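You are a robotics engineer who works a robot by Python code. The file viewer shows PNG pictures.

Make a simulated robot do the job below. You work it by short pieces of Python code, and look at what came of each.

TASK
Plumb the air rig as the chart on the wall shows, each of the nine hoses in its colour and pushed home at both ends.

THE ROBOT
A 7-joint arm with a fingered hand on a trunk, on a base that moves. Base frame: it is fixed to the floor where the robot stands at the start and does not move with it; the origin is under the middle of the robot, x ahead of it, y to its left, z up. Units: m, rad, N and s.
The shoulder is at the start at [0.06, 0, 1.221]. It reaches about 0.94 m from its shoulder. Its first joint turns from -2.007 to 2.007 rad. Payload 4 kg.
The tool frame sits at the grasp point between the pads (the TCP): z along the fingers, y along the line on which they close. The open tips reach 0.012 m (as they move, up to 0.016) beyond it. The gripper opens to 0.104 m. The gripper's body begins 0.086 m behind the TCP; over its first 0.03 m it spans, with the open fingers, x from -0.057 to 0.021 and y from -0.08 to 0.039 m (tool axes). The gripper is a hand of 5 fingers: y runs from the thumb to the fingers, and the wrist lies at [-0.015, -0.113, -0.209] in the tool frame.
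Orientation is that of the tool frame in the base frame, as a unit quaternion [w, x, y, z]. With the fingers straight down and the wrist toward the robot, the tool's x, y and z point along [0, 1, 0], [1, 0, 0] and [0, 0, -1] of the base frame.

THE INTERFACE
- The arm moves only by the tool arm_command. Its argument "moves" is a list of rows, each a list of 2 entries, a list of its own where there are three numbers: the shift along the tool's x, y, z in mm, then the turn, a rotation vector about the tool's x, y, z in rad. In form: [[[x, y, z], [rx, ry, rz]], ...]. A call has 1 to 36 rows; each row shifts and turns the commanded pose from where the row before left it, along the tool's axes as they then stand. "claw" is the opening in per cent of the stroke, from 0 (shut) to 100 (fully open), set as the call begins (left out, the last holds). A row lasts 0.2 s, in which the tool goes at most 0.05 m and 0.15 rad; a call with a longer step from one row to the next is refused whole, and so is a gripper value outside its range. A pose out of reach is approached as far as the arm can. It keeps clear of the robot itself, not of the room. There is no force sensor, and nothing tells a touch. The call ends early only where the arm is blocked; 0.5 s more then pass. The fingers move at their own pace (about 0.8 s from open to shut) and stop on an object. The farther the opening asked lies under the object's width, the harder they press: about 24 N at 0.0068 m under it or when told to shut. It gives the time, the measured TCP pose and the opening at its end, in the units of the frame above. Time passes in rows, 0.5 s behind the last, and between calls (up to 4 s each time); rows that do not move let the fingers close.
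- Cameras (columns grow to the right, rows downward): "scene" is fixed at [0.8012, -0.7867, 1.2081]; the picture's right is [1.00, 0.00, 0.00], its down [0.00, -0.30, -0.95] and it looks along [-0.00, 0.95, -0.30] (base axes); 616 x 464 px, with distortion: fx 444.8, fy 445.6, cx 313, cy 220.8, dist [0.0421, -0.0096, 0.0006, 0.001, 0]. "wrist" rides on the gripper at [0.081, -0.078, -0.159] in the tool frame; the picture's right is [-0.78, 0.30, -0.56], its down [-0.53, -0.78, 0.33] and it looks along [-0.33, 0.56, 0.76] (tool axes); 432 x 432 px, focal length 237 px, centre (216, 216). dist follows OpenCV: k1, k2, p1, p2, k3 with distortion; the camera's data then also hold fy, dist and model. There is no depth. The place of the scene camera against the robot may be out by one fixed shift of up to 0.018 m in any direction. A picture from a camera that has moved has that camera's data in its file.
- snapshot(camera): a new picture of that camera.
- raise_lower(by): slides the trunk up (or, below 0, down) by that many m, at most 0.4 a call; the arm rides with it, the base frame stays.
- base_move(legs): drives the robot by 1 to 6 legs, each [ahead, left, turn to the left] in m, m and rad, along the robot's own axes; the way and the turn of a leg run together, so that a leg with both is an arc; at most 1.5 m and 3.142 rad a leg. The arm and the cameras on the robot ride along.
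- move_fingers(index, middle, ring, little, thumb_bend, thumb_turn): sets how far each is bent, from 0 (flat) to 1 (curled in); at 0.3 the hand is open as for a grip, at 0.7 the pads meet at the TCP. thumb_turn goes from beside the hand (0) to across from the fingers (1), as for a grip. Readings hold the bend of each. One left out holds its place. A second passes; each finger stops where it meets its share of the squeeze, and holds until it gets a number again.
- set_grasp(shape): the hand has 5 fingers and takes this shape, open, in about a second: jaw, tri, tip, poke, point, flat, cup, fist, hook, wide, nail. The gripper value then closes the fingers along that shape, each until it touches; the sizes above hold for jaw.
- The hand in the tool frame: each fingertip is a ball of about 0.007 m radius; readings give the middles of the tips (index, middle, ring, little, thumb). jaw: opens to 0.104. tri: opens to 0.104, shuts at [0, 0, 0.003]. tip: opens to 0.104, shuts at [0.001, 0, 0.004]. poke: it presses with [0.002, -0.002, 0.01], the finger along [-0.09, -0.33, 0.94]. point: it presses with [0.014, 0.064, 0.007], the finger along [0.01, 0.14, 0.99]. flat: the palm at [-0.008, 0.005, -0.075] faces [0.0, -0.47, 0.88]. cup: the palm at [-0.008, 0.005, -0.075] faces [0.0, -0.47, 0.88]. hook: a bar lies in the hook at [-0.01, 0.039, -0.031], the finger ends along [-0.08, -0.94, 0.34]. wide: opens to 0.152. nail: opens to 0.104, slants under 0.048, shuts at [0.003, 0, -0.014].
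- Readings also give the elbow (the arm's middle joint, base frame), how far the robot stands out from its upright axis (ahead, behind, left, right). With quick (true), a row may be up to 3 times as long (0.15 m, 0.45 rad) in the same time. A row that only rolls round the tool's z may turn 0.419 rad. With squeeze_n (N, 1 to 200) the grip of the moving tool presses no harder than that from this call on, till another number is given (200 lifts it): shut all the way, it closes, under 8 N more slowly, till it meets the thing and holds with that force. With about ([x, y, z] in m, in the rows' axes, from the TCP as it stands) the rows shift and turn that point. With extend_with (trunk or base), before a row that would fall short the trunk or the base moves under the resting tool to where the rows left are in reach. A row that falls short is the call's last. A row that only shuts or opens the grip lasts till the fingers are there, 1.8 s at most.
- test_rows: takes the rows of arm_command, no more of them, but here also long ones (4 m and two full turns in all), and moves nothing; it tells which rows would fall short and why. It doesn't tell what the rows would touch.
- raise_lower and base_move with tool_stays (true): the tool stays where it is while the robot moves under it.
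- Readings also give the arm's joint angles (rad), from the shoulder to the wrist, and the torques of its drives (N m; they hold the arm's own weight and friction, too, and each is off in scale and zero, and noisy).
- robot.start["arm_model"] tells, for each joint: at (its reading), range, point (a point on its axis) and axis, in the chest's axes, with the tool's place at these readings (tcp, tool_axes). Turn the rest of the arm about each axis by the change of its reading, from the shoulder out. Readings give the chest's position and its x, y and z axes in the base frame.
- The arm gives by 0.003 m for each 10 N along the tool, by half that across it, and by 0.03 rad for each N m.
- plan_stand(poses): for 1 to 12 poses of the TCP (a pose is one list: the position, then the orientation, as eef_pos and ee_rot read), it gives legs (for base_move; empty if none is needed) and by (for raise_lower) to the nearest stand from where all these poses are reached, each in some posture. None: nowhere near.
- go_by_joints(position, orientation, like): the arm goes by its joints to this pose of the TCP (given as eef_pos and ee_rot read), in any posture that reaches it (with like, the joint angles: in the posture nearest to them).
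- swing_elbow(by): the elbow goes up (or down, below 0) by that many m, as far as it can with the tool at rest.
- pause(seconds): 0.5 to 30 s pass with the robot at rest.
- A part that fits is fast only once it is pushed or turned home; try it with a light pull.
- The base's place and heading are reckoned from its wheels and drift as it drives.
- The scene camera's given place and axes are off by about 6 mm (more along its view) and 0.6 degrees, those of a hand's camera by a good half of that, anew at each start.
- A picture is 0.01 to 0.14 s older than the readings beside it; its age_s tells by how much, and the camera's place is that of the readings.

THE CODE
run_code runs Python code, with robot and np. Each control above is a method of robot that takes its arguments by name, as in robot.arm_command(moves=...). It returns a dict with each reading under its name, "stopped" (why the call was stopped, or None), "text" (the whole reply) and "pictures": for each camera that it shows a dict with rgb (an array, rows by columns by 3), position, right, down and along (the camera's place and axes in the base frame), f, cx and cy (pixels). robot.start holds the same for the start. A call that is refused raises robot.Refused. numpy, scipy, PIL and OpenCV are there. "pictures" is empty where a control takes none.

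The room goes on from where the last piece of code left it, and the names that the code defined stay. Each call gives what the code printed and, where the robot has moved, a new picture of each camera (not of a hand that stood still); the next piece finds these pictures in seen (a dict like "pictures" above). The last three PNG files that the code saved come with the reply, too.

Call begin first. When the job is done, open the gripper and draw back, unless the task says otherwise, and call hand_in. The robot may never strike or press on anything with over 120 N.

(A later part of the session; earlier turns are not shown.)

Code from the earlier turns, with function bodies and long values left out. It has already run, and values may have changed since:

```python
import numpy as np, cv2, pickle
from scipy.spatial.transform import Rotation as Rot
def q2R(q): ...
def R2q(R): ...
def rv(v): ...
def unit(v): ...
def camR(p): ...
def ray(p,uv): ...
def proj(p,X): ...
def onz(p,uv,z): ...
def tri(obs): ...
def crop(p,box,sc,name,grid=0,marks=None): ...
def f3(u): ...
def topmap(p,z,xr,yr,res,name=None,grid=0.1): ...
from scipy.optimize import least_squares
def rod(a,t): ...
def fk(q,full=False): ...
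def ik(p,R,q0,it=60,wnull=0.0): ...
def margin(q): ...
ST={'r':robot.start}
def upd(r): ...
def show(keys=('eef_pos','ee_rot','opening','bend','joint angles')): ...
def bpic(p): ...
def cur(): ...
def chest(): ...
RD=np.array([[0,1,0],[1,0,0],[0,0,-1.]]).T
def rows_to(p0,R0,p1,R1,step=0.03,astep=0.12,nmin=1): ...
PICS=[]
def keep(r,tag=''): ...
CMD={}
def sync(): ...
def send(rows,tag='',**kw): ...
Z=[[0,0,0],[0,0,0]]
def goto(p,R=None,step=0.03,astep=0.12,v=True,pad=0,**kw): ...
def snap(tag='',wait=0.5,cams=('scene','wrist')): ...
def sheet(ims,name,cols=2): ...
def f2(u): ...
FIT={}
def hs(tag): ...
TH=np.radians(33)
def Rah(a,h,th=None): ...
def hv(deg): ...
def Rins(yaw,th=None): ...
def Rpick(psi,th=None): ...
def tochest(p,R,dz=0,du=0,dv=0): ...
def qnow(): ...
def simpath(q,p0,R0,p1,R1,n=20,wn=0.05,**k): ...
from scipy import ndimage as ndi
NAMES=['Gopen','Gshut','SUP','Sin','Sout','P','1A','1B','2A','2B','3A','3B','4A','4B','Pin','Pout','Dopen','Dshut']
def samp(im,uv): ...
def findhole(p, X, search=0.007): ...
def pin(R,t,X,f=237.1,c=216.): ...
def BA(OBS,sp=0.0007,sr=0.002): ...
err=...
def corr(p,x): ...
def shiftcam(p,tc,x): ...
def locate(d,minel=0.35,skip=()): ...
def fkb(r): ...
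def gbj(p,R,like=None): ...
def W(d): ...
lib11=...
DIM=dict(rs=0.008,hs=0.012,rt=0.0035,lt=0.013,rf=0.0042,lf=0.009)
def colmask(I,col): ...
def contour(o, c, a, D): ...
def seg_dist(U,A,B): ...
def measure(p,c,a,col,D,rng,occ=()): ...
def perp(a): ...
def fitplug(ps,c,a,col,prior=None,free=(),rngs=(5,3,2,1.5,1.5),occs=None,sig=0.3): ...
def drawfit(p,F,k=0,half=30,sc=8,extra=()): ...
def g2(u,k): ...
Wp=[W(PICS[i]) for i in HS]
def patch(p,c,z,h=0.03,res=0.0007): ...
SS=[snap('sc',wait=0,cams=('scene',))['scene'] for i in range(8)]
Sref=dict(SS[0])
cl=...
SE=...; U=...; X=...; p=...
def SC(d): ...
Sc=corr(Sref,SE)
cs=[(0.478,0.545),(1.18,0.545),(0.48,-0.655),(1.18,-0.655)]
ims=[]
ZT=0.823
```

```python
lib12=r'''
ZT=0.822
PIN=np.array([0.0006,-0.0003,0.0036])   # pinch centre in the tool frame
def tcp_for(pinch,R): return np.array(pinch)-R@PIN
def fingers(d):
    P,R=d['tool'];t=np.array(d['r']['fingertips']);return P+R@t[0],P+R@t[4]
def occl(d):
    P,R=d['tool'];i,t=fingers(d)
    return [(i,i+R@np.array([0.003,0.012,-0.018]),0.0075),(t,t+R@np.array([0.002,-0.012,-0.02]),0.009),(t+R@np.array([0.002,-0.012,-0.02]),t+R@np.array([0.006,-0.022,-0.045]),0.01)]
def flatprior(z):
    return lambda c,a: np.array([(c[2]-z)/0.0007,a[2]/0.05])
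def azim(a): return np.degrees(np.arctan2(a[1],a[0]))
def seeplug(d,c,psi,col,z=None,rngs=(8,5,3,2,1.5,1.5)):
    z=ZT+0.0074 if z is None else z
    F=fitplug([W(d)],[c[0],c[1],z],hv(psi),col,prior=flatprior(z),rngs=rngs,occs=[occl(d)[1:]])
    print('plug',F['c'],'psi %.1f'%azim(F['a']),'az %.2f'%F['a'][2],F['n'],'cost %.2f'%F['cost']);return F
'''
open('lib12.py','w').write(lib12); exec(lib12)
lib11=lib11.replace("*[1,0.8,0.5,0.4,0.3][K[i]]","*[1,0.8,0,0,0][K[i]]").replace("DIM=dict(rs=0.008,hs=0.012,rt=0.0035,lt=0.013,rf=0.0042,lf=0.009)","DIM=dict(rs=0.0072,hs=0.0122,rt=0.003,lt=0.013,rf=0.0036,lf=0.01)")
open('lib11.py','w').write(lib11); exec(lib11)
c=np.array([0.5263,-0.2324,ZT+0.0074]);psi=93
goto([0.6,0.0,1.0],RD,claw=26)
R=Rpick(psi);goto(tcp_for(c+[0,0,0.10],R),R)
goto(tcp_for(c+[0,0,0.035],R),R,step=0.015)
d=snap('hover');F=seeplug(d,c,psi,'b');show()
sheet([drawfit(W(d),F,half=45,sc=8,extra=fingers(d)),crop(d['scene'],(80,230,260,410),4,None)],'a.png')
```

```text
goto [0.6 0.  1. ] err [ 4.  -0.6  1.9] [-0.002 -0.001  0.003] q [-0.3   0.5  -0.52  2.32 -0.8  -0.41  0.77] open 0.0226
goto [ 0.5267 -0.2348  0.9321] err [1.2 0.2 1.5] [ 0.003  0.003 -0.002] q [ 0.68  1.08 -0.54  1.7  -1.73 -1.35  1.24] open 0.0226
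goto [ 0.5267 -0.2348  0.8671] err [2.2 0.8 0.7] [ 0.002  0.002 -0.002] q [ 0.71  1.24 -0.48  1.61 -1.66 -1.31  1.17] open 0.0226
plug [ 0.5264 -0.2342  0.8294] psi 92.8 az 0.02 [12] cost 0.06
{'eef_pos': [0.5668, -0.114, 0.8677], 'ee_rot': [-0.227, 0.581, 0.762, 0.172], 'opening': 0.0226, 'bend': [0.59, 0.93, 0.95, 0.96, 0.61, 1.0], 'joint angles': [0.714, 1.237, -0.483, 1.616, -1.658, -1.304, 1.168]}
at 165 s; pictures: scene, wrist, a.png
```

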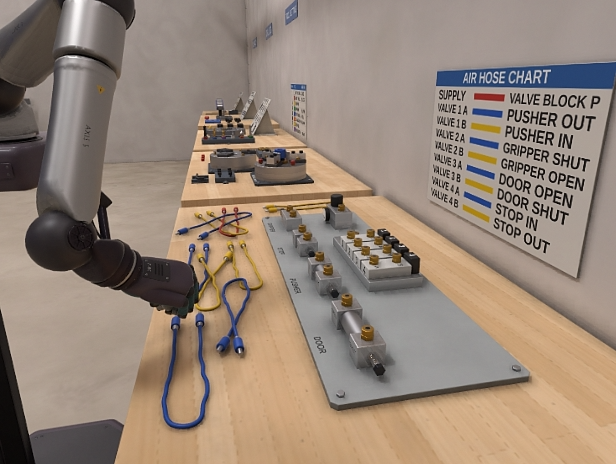

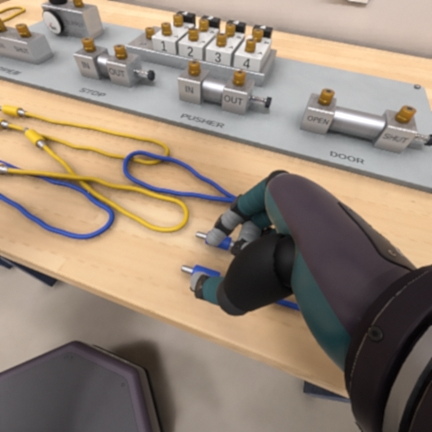

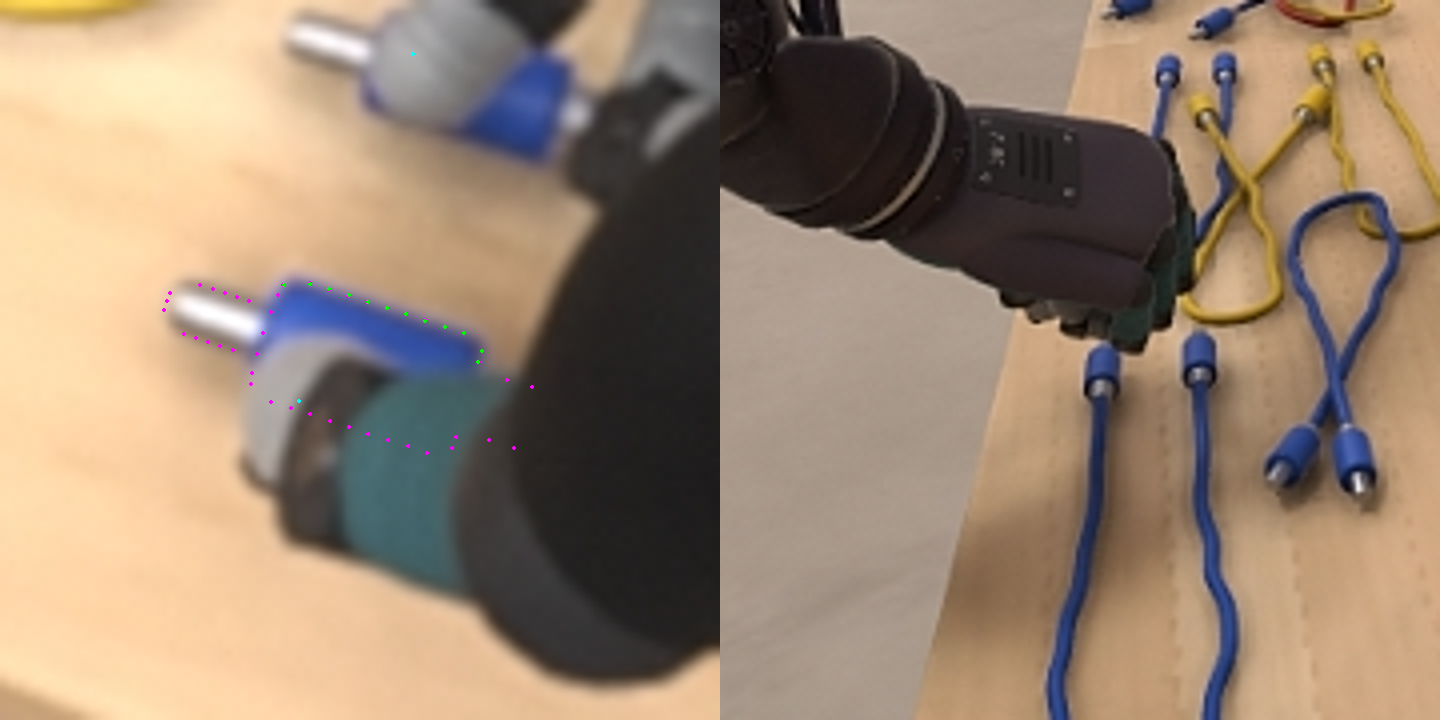

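```python
lib13=r'''
def pinchnow():
    P,R=cur();return P+R@PIN
def servo(pinch,R,tol=0.0012,n=4,gain=0.8,step=0.008,v=True,**kw):
    # bring the measured pinch point to the place by nudging the commanded pose
    tgt=tcp_for(pinch,R)
    goto(tgt,R,step=step,v=False,**kw)
    for i in range(n):
        e=tgt-cur()[0]
        if np.linalg.norm(e)<tol: break
        goto(CMD['p']+gain*e,R,v=False)
    e=err(tgt,R)
    if v: print('servo',np.array(pinch),'err',e[0].round(1),e[1].round(3),'tries',i,'open',ST['r']['opening'])
def tipsnow():
    P,R=cur();t=np.array(ST['r']['fingertips']);return P+R@t[0],P+R@t[4]
'''
open('lib13.py','w').write(lib13); exec(lib13)
c=F['c'].copy();psi=azim(F['a']);R=Rpick(psi);g=c-0.002*hv(psi)
servo(g+[0,0,0.008],R);print(tipsnow(),ST['r']['fingertips'])
d0=snap('low')
for dz in [0.003,0.001]:
    goto(CMD['p']*[1,1,0]+[0,0,tcp_for(g+[0,0,dz],R)[2]],R,step=0.003);print(tipsnow(),ST['r']['fingertips'],ST['r']['joint torques'])
d=snap('low');F2=seeplug(d,c,psi,'b')
sheet([drawfit(W(d),F2,half=45,sc=8,extra=fingers(d)),crop(d['scene'],(130,270,220,360),8,None)],'a.png')
```

```text
servo [ 0.5265 -0.2362  0.8374] err [1.  0.9 0.3] [0.003 0.003 0.002] tries 3 open 0.0226
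(array([ 0.5484, -0.234 ,  0.8374]), array([ 0.5075, -0.2375,  0.8381])) [[0.0007, 0.0206, 0.0038], [-0.0096, -0.0025, -0.0477], [-0.0252, -0.0071, -0.0545], [-0.037, -0.0086, -0.061], [-0.0002, -0.0204, 0.0026]]
goto [ 0.5256 -0.2378  0.835 ] err [2.  0.5 1.6] [0.003 0.003 0.002] q [ 0.74  1.32 -0.46  1.56 -1.63 -1.29  1.14] open 0.0226
(array([ 0.548 , -0.2336,  0.8337]), array([ 0.5071, -0.2371,  0.8344])) [[0.0007, 0.0206, 0.0038], [-0.0096, -0.0025, -0.0477], [-0.0252, -0.0071, -0.0545], [-0.037, -0.0086, -0.061], [-0.0002, -0.0204, 0.0026]] [0.52, -21.73, -3.48, -2.81, 0.17, -1.11, -0.32]
goto [ 0.5256 -0.2378  0.833 ] err [ 1.  -0.7  0.5] [0.002 0.002 0.001] q [ 0.74  1.32 -0.46  1.55 -1.63 -1.29  1.14] open 0.0226
(array([ 0.547 , -0.2347,  0.8307]), array([ 0.5062, -0.2382,  0.8312])) [[0.0007, 0.0206, 0.0038], [-0.0096, -0.0025, -0.0477], [-0.0252, -0.0071, -0.0545], [-0.037, -0.0086, -0.061], [-0.0002, -0.0204, 0.0026]] [0.91, -22.03, -3.29, -3.19, 0.02, -1.25, -0.22]
plug [ 0.5255 -0.2326  0.8288] psi 92.8 az 0.00 [27] cost 0.38
at 170 s; pictures: scene, wrist, a.png
```

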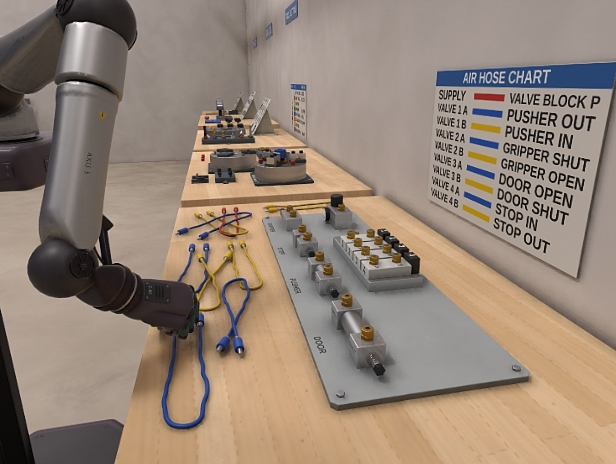

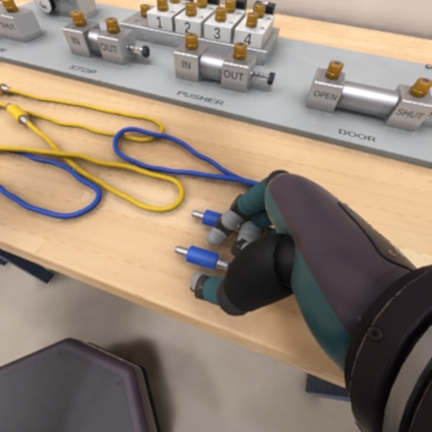

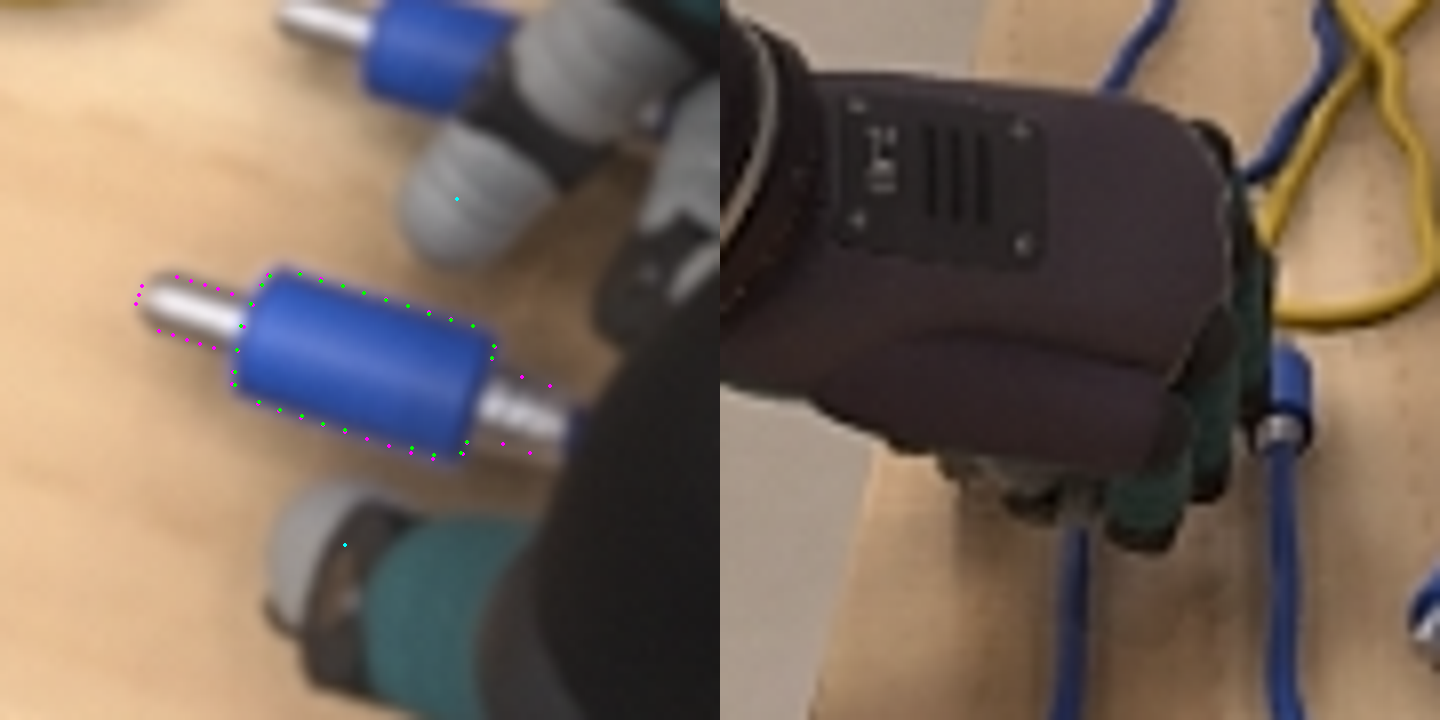

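```python
for k in range(2):
    goto(CMD['p']+[0,0,-0.0012]);print(tipsnow(),ST['r']['fingertips'][0],ST['r']['fingertips'][4],ST['r']['joint torques'])
send([Z]*5,claw=0,squeeze_n=24);print(tipsnow(),ST['r']['fingertips'],ST['r']['opening'])
d1=snap('closed')
goto(CMD['p']+[0,0,0.04],step=0.008);print(tipsnow(),ST['r']['fingertips'],ST['r']['opening'])
d=snap('lift')
sheet([crop(W(x),(160,210,250,300),8,None,marks=[tuple(proj(W(x),t)) for t in fingers(x)]) for x in(d1,d)],'a.png')
```

```text
goto [ 0.5256 -0.2378  0.8318] err [3.  1.2 2.2] [0.003 0.003 0.002] q [ 0.74  1.33 -0.46  1.55 -1.63 -1.29  1.14] open 0.0226
(array([ 0.549 , -0.2329,  0.8311]), array([ 0.5081, -0.2364,  0.8318])) [0.0007, 0.0206, 0.0038] [-0.0002, -0.0204, 0.0026] [-0.14, -21.07, -3.32, -2.63, 0.01, -0.98, -0.27]
goto [ 0.5256 -0.2378  0.8306] err [1.9 0.9 1.5] [-0.001  0.001  0.004] q [ 0.74  1.33 -0.46  1.55 -1.63 -1.29  1.14] open 0.0282
(array([ 0.5479, -0.2331,  0.8293]), array([ 0.5057, -0.237 ,  0.8304])) [0.0007, 0.0206, 0.0038] [0.0, -0.0217, 0.002] [0.32, -20.15, -2.77, -2.32, 0.01, -0.96, -0.32]
(array([ 0.5357, -0.2332,  0.8299]), array([ 0.5126, -0.234 ,  0.8312])) [[0.0015, 0.0089, 0.0038], [-0.0088, -0.0033, -0.0529], [-0.0251, -0.0073, -0.061], [-0.0357, -0.0088, -0.0668], [0.0025, -0.0142, 0.003]] 0.0047
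goto [ 0.5256 -0.2378  0.8706] err [ 0.1  0.6 -0.5] [0.    0.003 0.003] q [ 0.72  1.23 -0.49  1.62 -1.66 -1.31  1.17] open 0.0057
(array([ 0.5341, -0.2332,  0.8679]), array([ 0.5112, -0.2354,  0.8684])) [[0.0018, 0.0087, 0.0038], [-0.0093, -0.0017, -0.0591], [-0.0249, -0.0042, -0.066], [-0.0374, -0.0066, -0.0708], [0.0012, -0.0143, 0.0029]] 0.0057
at 176 s; pictures: scene, wrist, a.png
```

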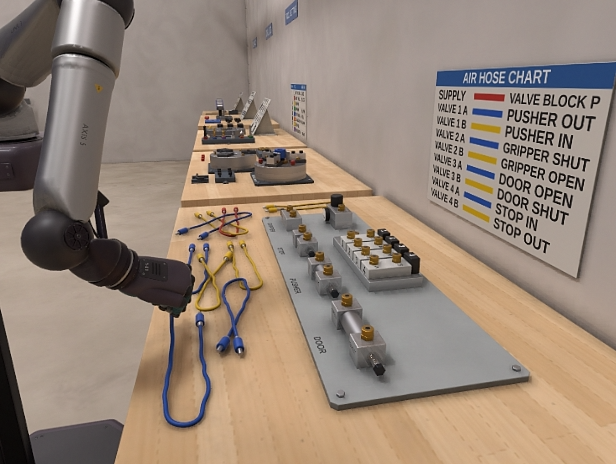

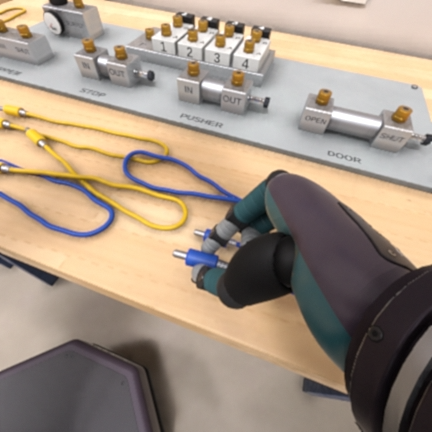

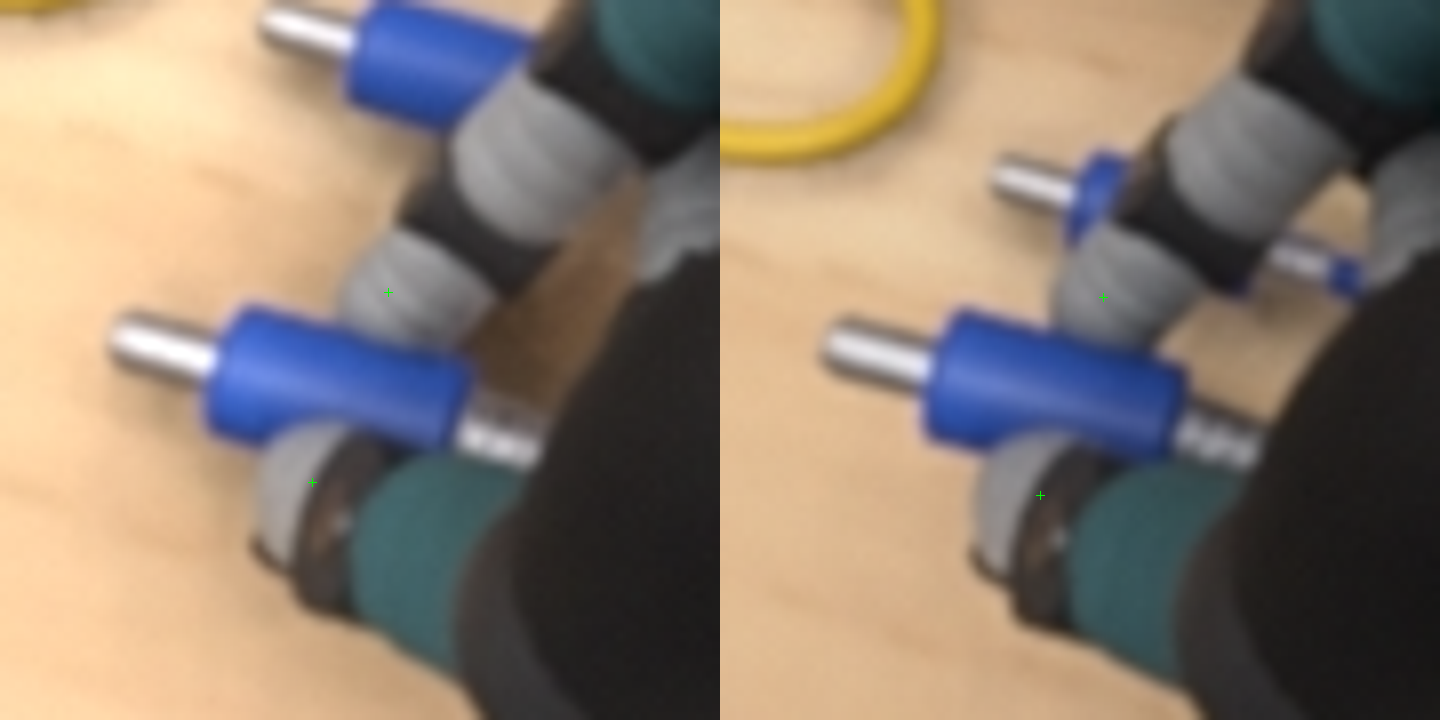

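```python
goto(CMD['p']+[0.02,-0.02,0.06],step=0.015)
da=snap('lift2')
R=Rins(-35);goto(tcp_for([0.73,-0.30,0.95],R),R,step=0.015,astep=0.08)
d=snap('up');print(ST['r']['fingertips'],ST['r']['opening'])
sheet([crop(da['scene'],(100,160,400,460),3,None),crop(d['scene'],(100,160,400,460),3,None),crop(W(d),(160,210,250,300),10,None,marks=[tuple(proj(W(d),t)) for t in fingers(d)])],'a.png')
```

```text
goto [ 0.5456 -0.2578  0.9306] err [ 1.   0.1 -3.9] [0.    0.003 0.003] q [ 0.69  1.13 -0.54  1.58 -1.72 -1.36  1.31] open 0.0062
goto [ 0.728  -0.2982  0.9525] err [1.8 0.4 0.4] [ 0.005 -0.     0.001] q [ 0.48  1.1  -0.43  1.66 -0.99 -1.16 -0.58] open 0.0
[[0.0022, 0.0011, 0.003], [-0.009, -0.0021, -0.0589], [-0.0243, -0.0048, -0.065], [-0.0367, -0.0065, -0.071], [-0.0037, -0.0045, 0.0022]] 0.0
at 185 s; pictures: scene, wrist, a.png
```

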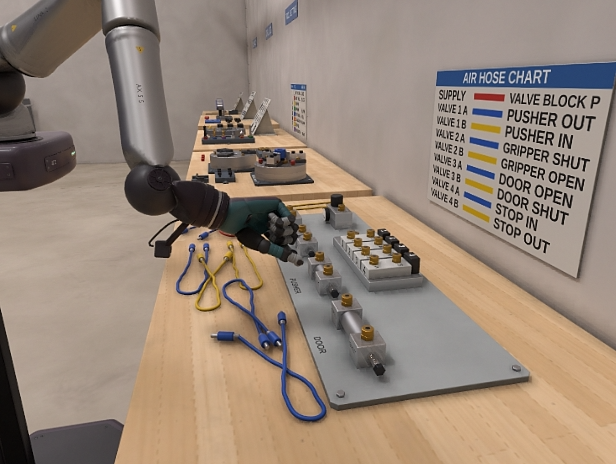

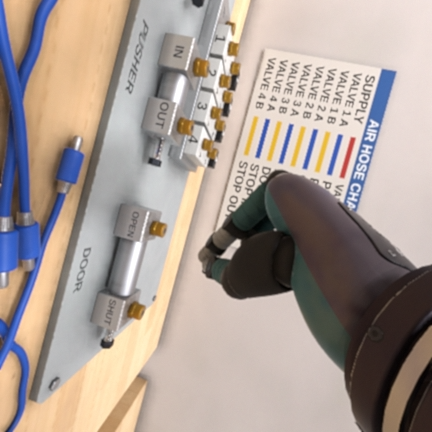

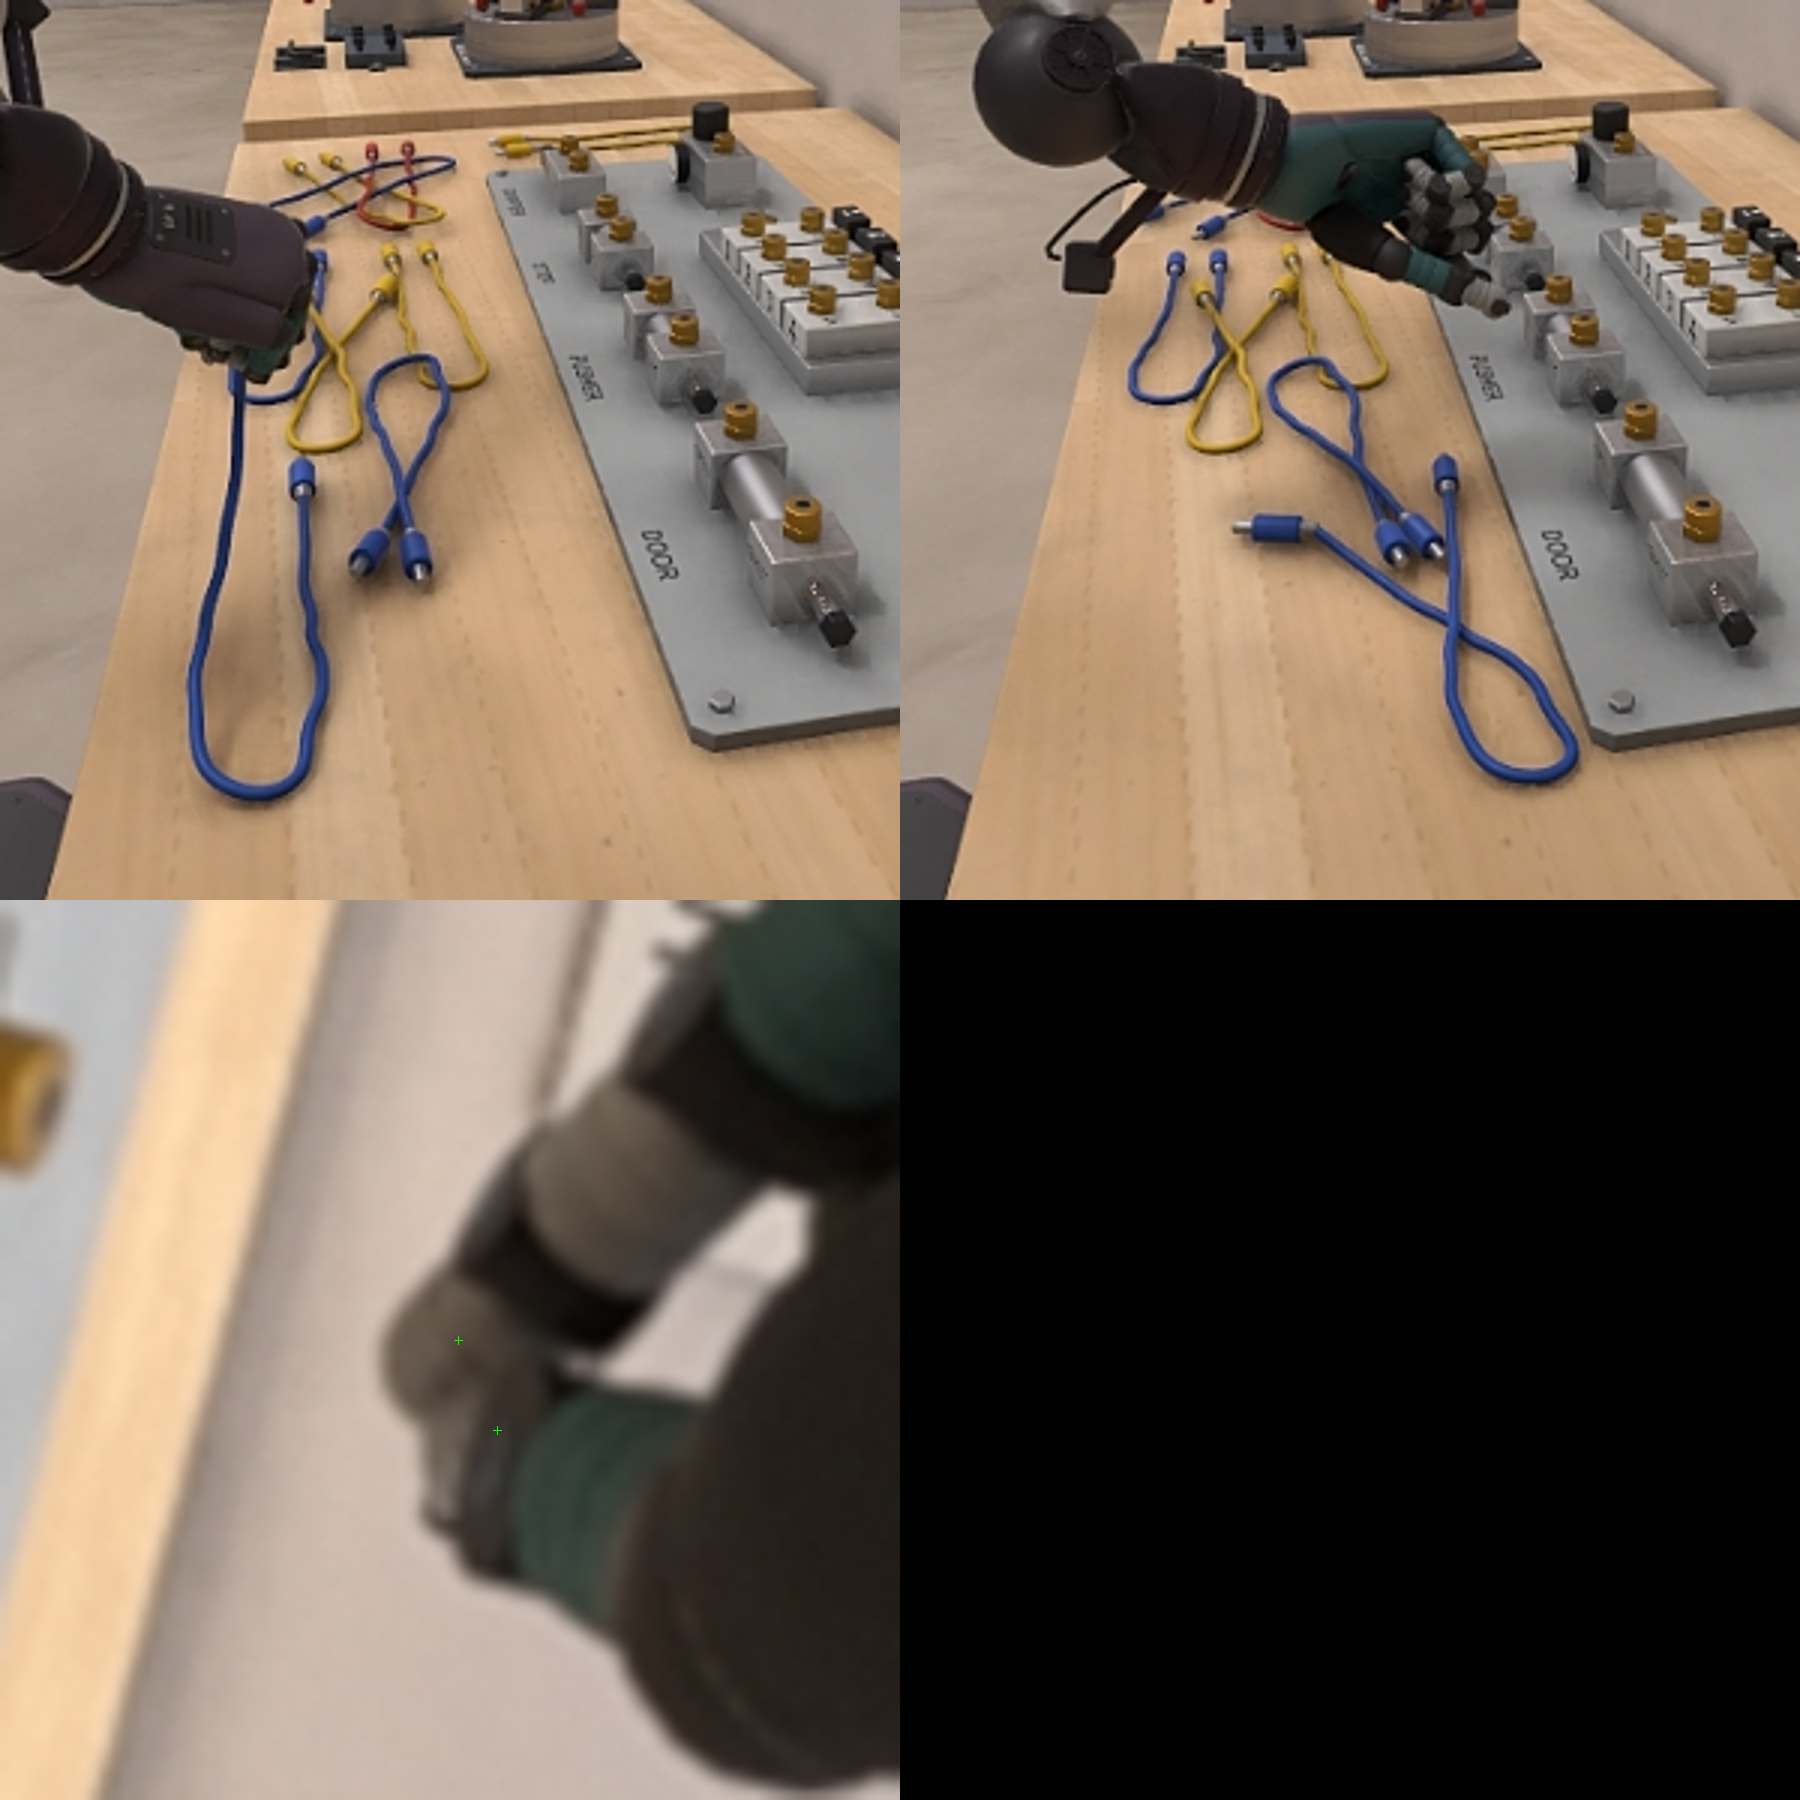

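```python
lib14=r'''
def inhand(d,col,c_t=None,a_t=None,yprior=True,rngs=(5,3,2,1.5,1.5),extra=()):
    P,R=d['tool'];t=np.array(d['r']['fingertips']);mid=(t[0]+t[4])/2
    c_t=mid if c_t is None else c_t;a_t=np.array([np.cos(TH),0,np.sin(TH)]) if a_t is None else a_t
    def prior(c,a):
        ct=R.T@(c-P);at=R.T@a;q=ct+at*np.dot(mid-ct,at);h=unit(np.cross(at,[0,1,0]))
        return np.array([(q-mid)[1]/0.001,np.dot(q-mid,h)/0.002,at[1]/0.1,np.dot(at,np.cross(a_t,[0,1,0]))/0.3])
    F=fitplug([W(d)]+list(extra),P+R@c_t,R@a_t,col,prior=prior,rngs=rngs,occs=[occl(d)[1:]]+[occl(d)]*len(extra))
    F['ct']=R.T@(F['c']-P);F['at']=R.T@F['a'];at=F['at'];h=unit(np.cross(at,[0,1,0]));o=F['ct']-mid
    print('inhand: along %.1f side %.1f y %.1f | theta %.1f ay %.1f'%(np.dot(o,at)*1e3,np.dot(o,h)*1e3,o[1]*1e3,np.degrees(np.arctan2(at[2],at[0])),np.degrees(np.arcsin(at[1]))),F['n'],'cost %.2f'%F['cost'],'tips',t[0],t[4])
    return F
'''
open('lib14.py','w').write(lib14); exec(lib14)
ims=[]
for x in PICS[-4:-1]:
    F=inhand(x,'b');ims.append(drawfit(W(x),F,half=36,sc=9,extra=fingers(x)));print(x['r']['bend'],x['r']['t'])
sheet(ims,'a.png',3)
```

```text
inhand: along 1.1 side 2.7 y -1.0 | theta 38.0 ay 0.8 [18] cost 0.41 tips [0.0015 0.0089 0.0038] [ 0.0025 -0.0142  0.003 ]
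[0.67, 1.0, 1.0, 1.0, 0.66, 1.0] 173.7
inhand: along 1.5 side 1.9 y -0.8 | theta 37.0 ay -1.3 [18] cost 0.21 tips [0.0018 0.0087 0.0038] [ 0.0012 -0.0143  0.0029]
[0.67, 1.0, 1.0, 1.0, 0.66, 1.0] 176.0
inhand: along 1.8 side -0.3 y 0.3 | theta 34.2 ay 1.6 [18] cost 0.15 tips [0.0018 0.0087 0.0038] [ 0.0023 -0.0148  0.0042]
[0.67, 1.0, 1.0, 1.0, 0.66, 1.0] 178.2
at 185 s; pictures: a.png
```

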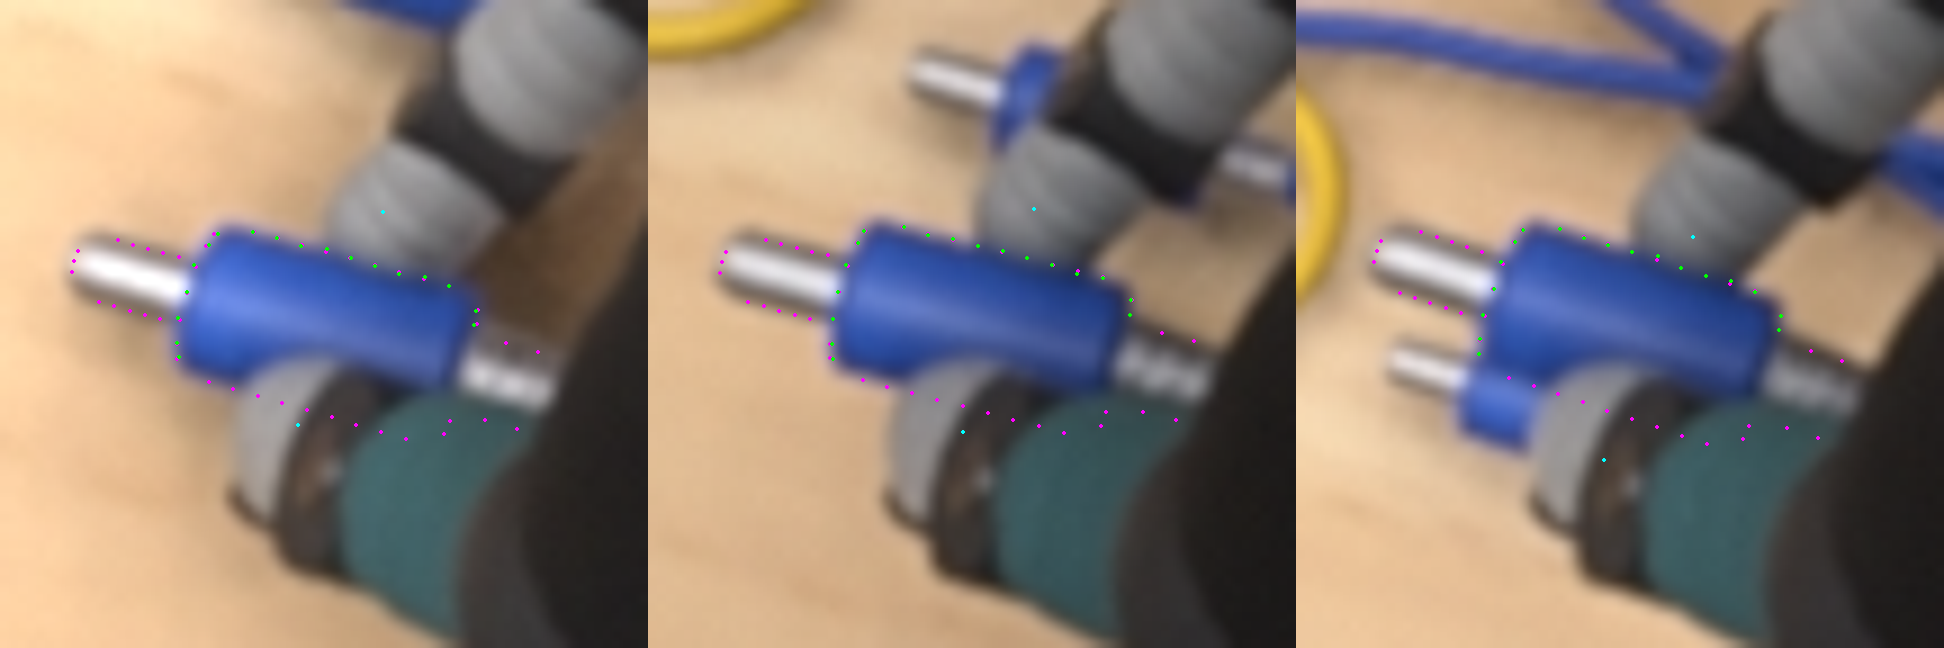

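```python
# nominal camera mount, so that the tool pose can be taken from the picture's own pose
Ms=[(d['tool'][1].T@(d['wrist']['position']-d['tool'][0]),d['tool'][1].T@camR(d['wrist'])) for d in PICS if 'wrist' in d]
MT=np.median([m[0] for m in Ms],0);MR=Rot.from_matrix([m[1] for m in Ms]).mean().as_matrix();print(MT,MR)
lib15=r'''
def snap(tag='',wait=0.5,cams=('wrist','scene')):
    if wait: upd(robot.pause(seconds=wait))
    d={}
    for c in cams:
        r=robot.snapshot(camera=c);d[c]=bpic(r['pictures'][c])
    d['r']={k:v for k,v in ST['r'].items() if k not in('pictures','text')};d['tag']=tag;d['tool']=cur();d['cmd']=(CMD['p'].copy(),CMD['R'].copy())
    if 'wrist' in d:
        R=Rot.from_matrix(camR(d['wrist'])@MR.T).as_matrix();d['tool']=(d['wrist']['position']-R@MT,R)
    PICS.append(d);return d
def findplugs(p,col,xr,yr,z=None,res=0.0007):
    z=ZT+0.0074 if z is None else z
    I=np.array(topmap(p,z,xr,yr,res,grid=0));M=(colmask(I,col)>0.5).astype(np.uint8)
    k=int(0.0105/res)|1;O=cv2.morphologyEx(M,cv2.MORPH_OPEN,cv2.getStructuringElement(cv2.MORPH_ELLIPSE,(k,k)))
    n,L,st,ce=cv2.connectedComponentsWithStats(O);out=[]
    for i in range(1,n):
        A=st[i,4]*res*res*1e6
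        if A<170 or A>900: continue
        yy,xx=np.nonzero(L==i);w,V=np.linalg.eigh(np.cov(np.array([yy,xx])));a=V[:,1]
        sc=[]
        for sg in(1,-1):
            q=np.array([ce[i][::-1]+sg*a*s_/res+np.array([-a[1],a[0]])*t/res for s_ in(0.024,0.028,0.032) for t in(-0.004,-0.002,0,0.002,0.004)])
            sc.append(ndi.map_coordinates(M.astype(float),q.T,order=1).mean())
        if sc[0]>sc[1]: a=-a
        out.append((np.array([xr[1]-ce[i][1]*res,yr[1]-ce[i][0]*res,z]),np.degrees(np.arctan2(-a[1],-a[0])),round(A)))
    return out
'''
open('lib15.py','w').write(lib15); exec(lib15)
send([Z]*4,claw=26)
goto([0.68,-0.40,0.96],RD);d=snap('look')
for o in findplugs(W(d),'b',(0.48,0.8),(-0.55,-0.1)): print(o)
topmap(W(d),ZT+0.0074,(0.48,0.9),(-0.6,-0.1),0.0006,'a.png',grid=0.05)
```

```text
[ 0.0814 -0.0787 -0.1588] [[-0.7755 -0.5355 -0.3344]
 [ 0.2964 -0.7764  0.5562]
 [-0.5575  0.3322  0.7608]]
goto [ 0.68 -0.4   0.96] err [ 1.2 -1.  -0.5] [ 0.002  0.004 -0.003] q [ 0.57  1.12 -0.58  1.24 -1.69 -0.92  1.39] open 0.0274
(array([ 0.7057, -0.2568,  0.8294]), np.float64(84.71883329820243), 337)
(array([ 0.6765, -0.3194,  0.8294]), np.float64(-162.95970838513693), 746)
(array([ 0.6089, -0.2921,  0.8294]), np.float64(163.99767484070316), 318)
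at 190 s; pictures: scene, wrist, a.png
```

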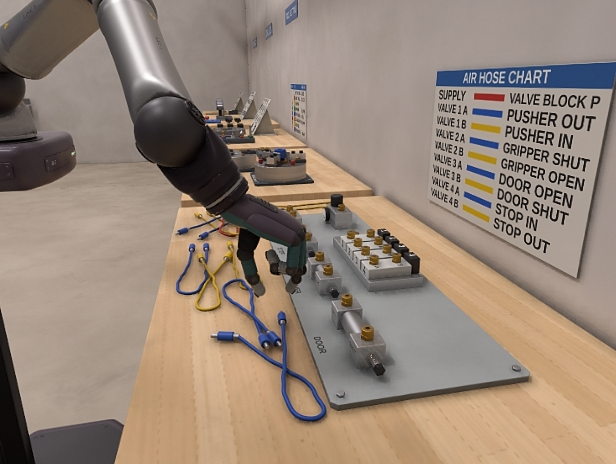

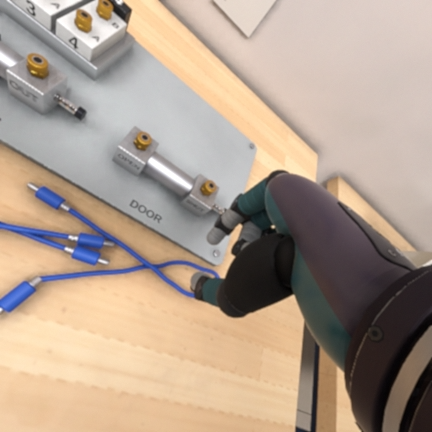

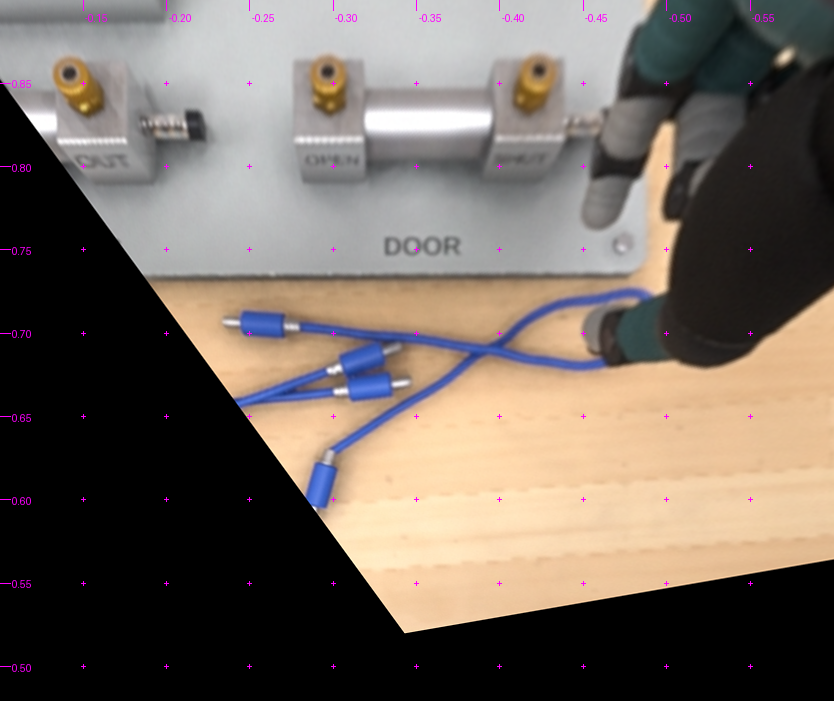

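```python
lib16=r'''
def hover(c,psi,col,claw=26,z=None,h=0.05,direct=False):
    z=ZT+0.0074 if z is None else z
    c=np.array([c[0],c[1],z]);R=Rpick(psi)
    if not direct: goto(tcp_for(c-0.03*hv(psi)+[0,0,0.12],R),R,claw=claw,v=False)
    goto(tcp_for(c-0.035*hv(psi)+[0,0,h],R),R,step=0.02,claw=claw)
    d=snap('hover');F=seeplug(d,c,psi,col,z);F['d']=d;F['col']=col;F['z']=z
    return F
def lower(F,back=0.002,press=0.0,psi=None):
    c=F['c'].copy();c[2]=F['z'];psi=azim(F['a']) if psi is None else psi;R=Rpick(psi);g=c-back*hv(psi)
    goto(tcp_for(g+[0,0,0.03],R),R,step=0.015,v=False)
    servo(g+[0,0,0.008],R,tol=0.0015,n=2)
    d=snap('low');F2=seeplug(d,c,psi,F['col'],F['z'],rngs=(4,3,2,1.5))
    if F2['n'][0]>=12 and np.linalg.norm(F2['c']-c)<0.005: c[:2]=F2['c'][:2]
    else: print('low fit not used')
    g=c-back*hv(psi);P,RR=d['tool'];e=g+[0,0,0.008]-(P+RR@PIN)
    p=CMD['p']+0.6*e*[1,1,0];p[2]=tcp_for(g,R)[2]-press+0.5*(CMD['p'][2]-P[2])
    goto(p,R,step=0.003,v=False);i,t=tipsnow();print('tips z',round(i[2]-ZT,4),round(t[2]-ZT,4),'mid-g',(((i+t)/2-g)*1000).round(1))
    F2['d']=d;F2['col']=F['col'];return F2
def close(sq):
    send([Z]*8,claw=0,squeeze_n=sq);print('closed',ST['r']['opening'],ST['r']['fingertips'][0],ST['r']['fingertips'][4])
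def ih(d,F,half=36,sc=6): return drawfit(W(d),F,half=half,sc=sc,extra=fingers(d))
'''
open('lib16.py','w').write(lib16); exec(lib16)
F=hover((0.6089,-0.2921),164,'b')
sheet([ih(F['d'],F,45,8)],'a.png')
```

```text
goto [ 0.645  -0.3021  0.8821] err [  1.  -10.4  60. ] [-0.053 -0.047 -0.144] q [ 0.76  1.65 -0.26  0.11 -2.43 -2.02  1.45] open 0.0274
plug [ 0.6112 -0.2917  0.8292] psi 163.5 az -0.02 [29] cost 0.25
at 195 s; pictures: scene, wrist, a.png
```

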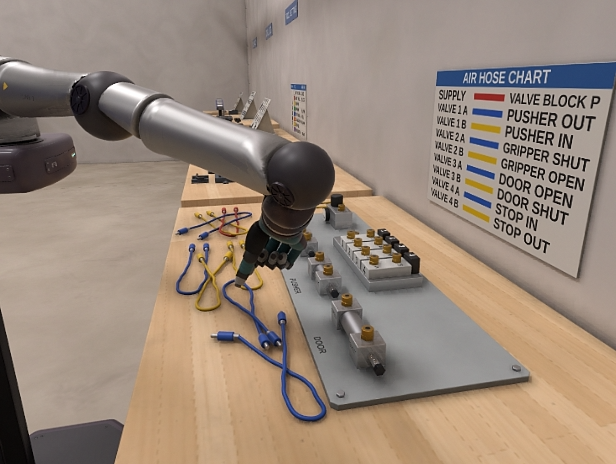

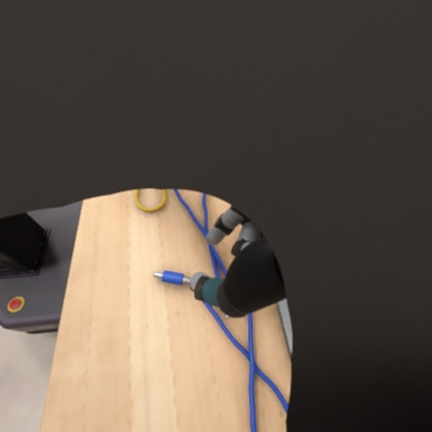

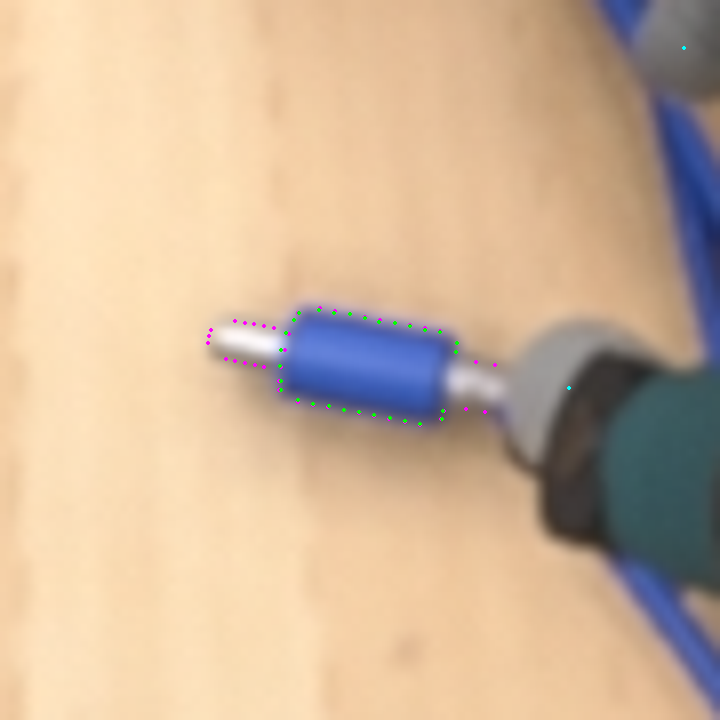

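```python
print(ST['r']['text'])
lib17=r'''
class Short(Exception): pass
def send(rows,tag='',test=True,**kw):
    for i in range(0,len(rows),36):
        ch=rows[i:i+36];big=sum(np.linalg.norm(a)+200*np.linalg.norm(b) for a,b in ch)>15
        if test and big:
            t=robot.test_rows(moves=ch)['text']
            if 'every row is in reach' not in t: raise Short(t)
        r=upd(robot.arm_command(moves=ch,**kw))
        for s_,w in ch:
            CMD['p']=CMD['p']+CMD['R']@np.array(s_)/1000;CMD['R']=CMD['R']@rv(w)
        e=err(CMD['p'],CMD['R'])
        if r.get('stopped') or np.linalg.norm(e[0])>15 or np.linalg.norm(e[1])>0.06:
            sync();raise Short(r['text'])
    return r
'''
open('lib17.py','w').write(lib17); exec(lib17)
sync()
goto([0.66,-0.31,0.98],Rpick(110))
```

```text
t: 194.9
eef_pos: [0.6983, -0.1654, 0.9419]
ee_rot: [-0.254, 0.105, 0.962, 0.009]
opening: 0.0274
shape: tip
bend: [0.59, 0.93, 0.95, 0.96, 0.6, 1.0]
fingertips: [[0.0009, 0.0192, 0.0035], [-0.0092, -0.003, -0.0467], [-0.0246, -0.0069, -0.0562], [-0.0353, -0.0079, -0.0622], [0.0001, -0.0208, 0.0032]]
joint angles: [0.764, 1.649, -0.255, 0.11, -2.428, -2.016, 1.447]
joint torques: [0.37, -27.73, -0.75, -7.73, 0.29, -0.91, -0.26]
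elbow: [0.5007, -0.1071, 1.1898]
trunk travel left (down, up): [-0.796, 0.194]
robot x, y, heading: [0.1426, 0.0603, 0.217]
stands out: [0.614, 0.276, 0.276, 0.554]
chest position: [0.1443, 0.0621, 1.2143]
chest axes: [[0.9764, 0.2158, -0.0018], [-0.2158, 0.9764, 0.0011], [0.002, -0.0006, 1.0]]
goto [ 0.66 -0.31  0.98] err [1.  2.4 1.7] [-0.004  0.004 -0.002] q [ 0.86  1.21 -0.12  0.92 -2.24 -1.45  1.75] open 0.0274
at 197 s; pictures: scene, wrist
```

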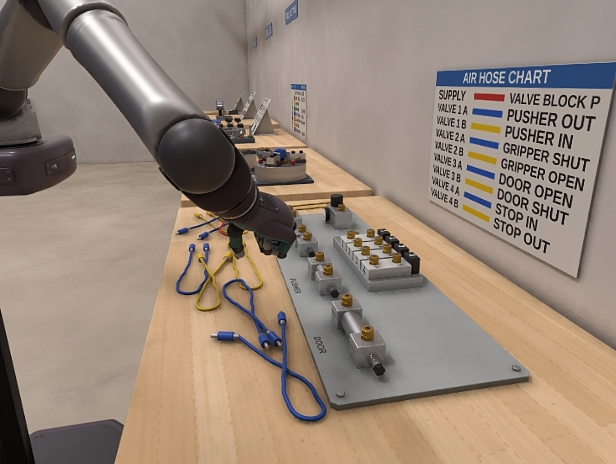

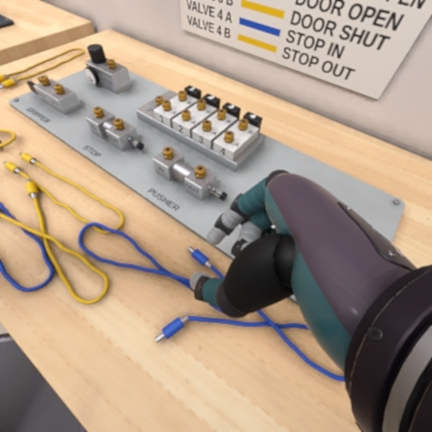

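```python
TH=np.radians(30)
F=hover((0.7057,-0.2568),85,'b',claw=23,direct=True)
F2=lower(F,back=0.0,press=0.0005)
close(10)
d1=snap('closed');H1=inhand(d1,'b')
goto(CMD['p']+[-0.01,0,0.04],step=0.008);d2=snap('lift');H2=inhand(d2,'b')
sheet([ih(F['d'],F),ih(F2['d'],F2),ih(d1,H1),ih(d2,H2)],'a.png',4)
```

```text
goto [ 0.7027 -0.294   0.8822] err [1.2 0.4 0.5] [-0.001  0.006 -0.   ] q [ 0.83  1.27 -0.05  1.15 -1.98 -0.92  1.71] open 0.0251
plug [ 0.7065 -0.2584  0.8291] psi 85.8 az 0.00 [29] cost 0.28
servo [ 0.7065 -0.2584  0.8374] err [-0.9 -1.2  1.6] [-0.002  0.005 -0.001] tries 1 open 0.0251
plug [ 0.7065 -0.2561  0.8292] psi 84.7 az -0.04 [23] cost 0.35
tips z 0.0073 0.0078 mid-g [-1.7 -3.9  0.1]
closed 0.0112 [0.0015, 0.0122, 0.0037] [-0.0003, -0.0119, 0.003]
inhand: along 0.9 side 1.8 y -0.7 | theta 33.8 ay 0.1 [18] cost 0.23 tips [0.0015 0.0122 0.0037] [ 0.0003 -0.0119  0.002 ]
goto [ 0.6974 -0.2605  0.8709] err [ 1.1 -0.9  3.4] [-0.002  0.005 -0.001] q [ 0.82  1.25 -0.02  1.26 -1.93 -0.87  1.62] open 0.0099
inhand: along 1.1 side 2.7 y -1.2 | theta 34.8 ay 1.3 [18] cost 0.28 tips [0.0015 0.0122 0.0037] [ 0.0002 -0.0103  0.0023]
at 210 s; pictures: scene, wrist, a.png
```

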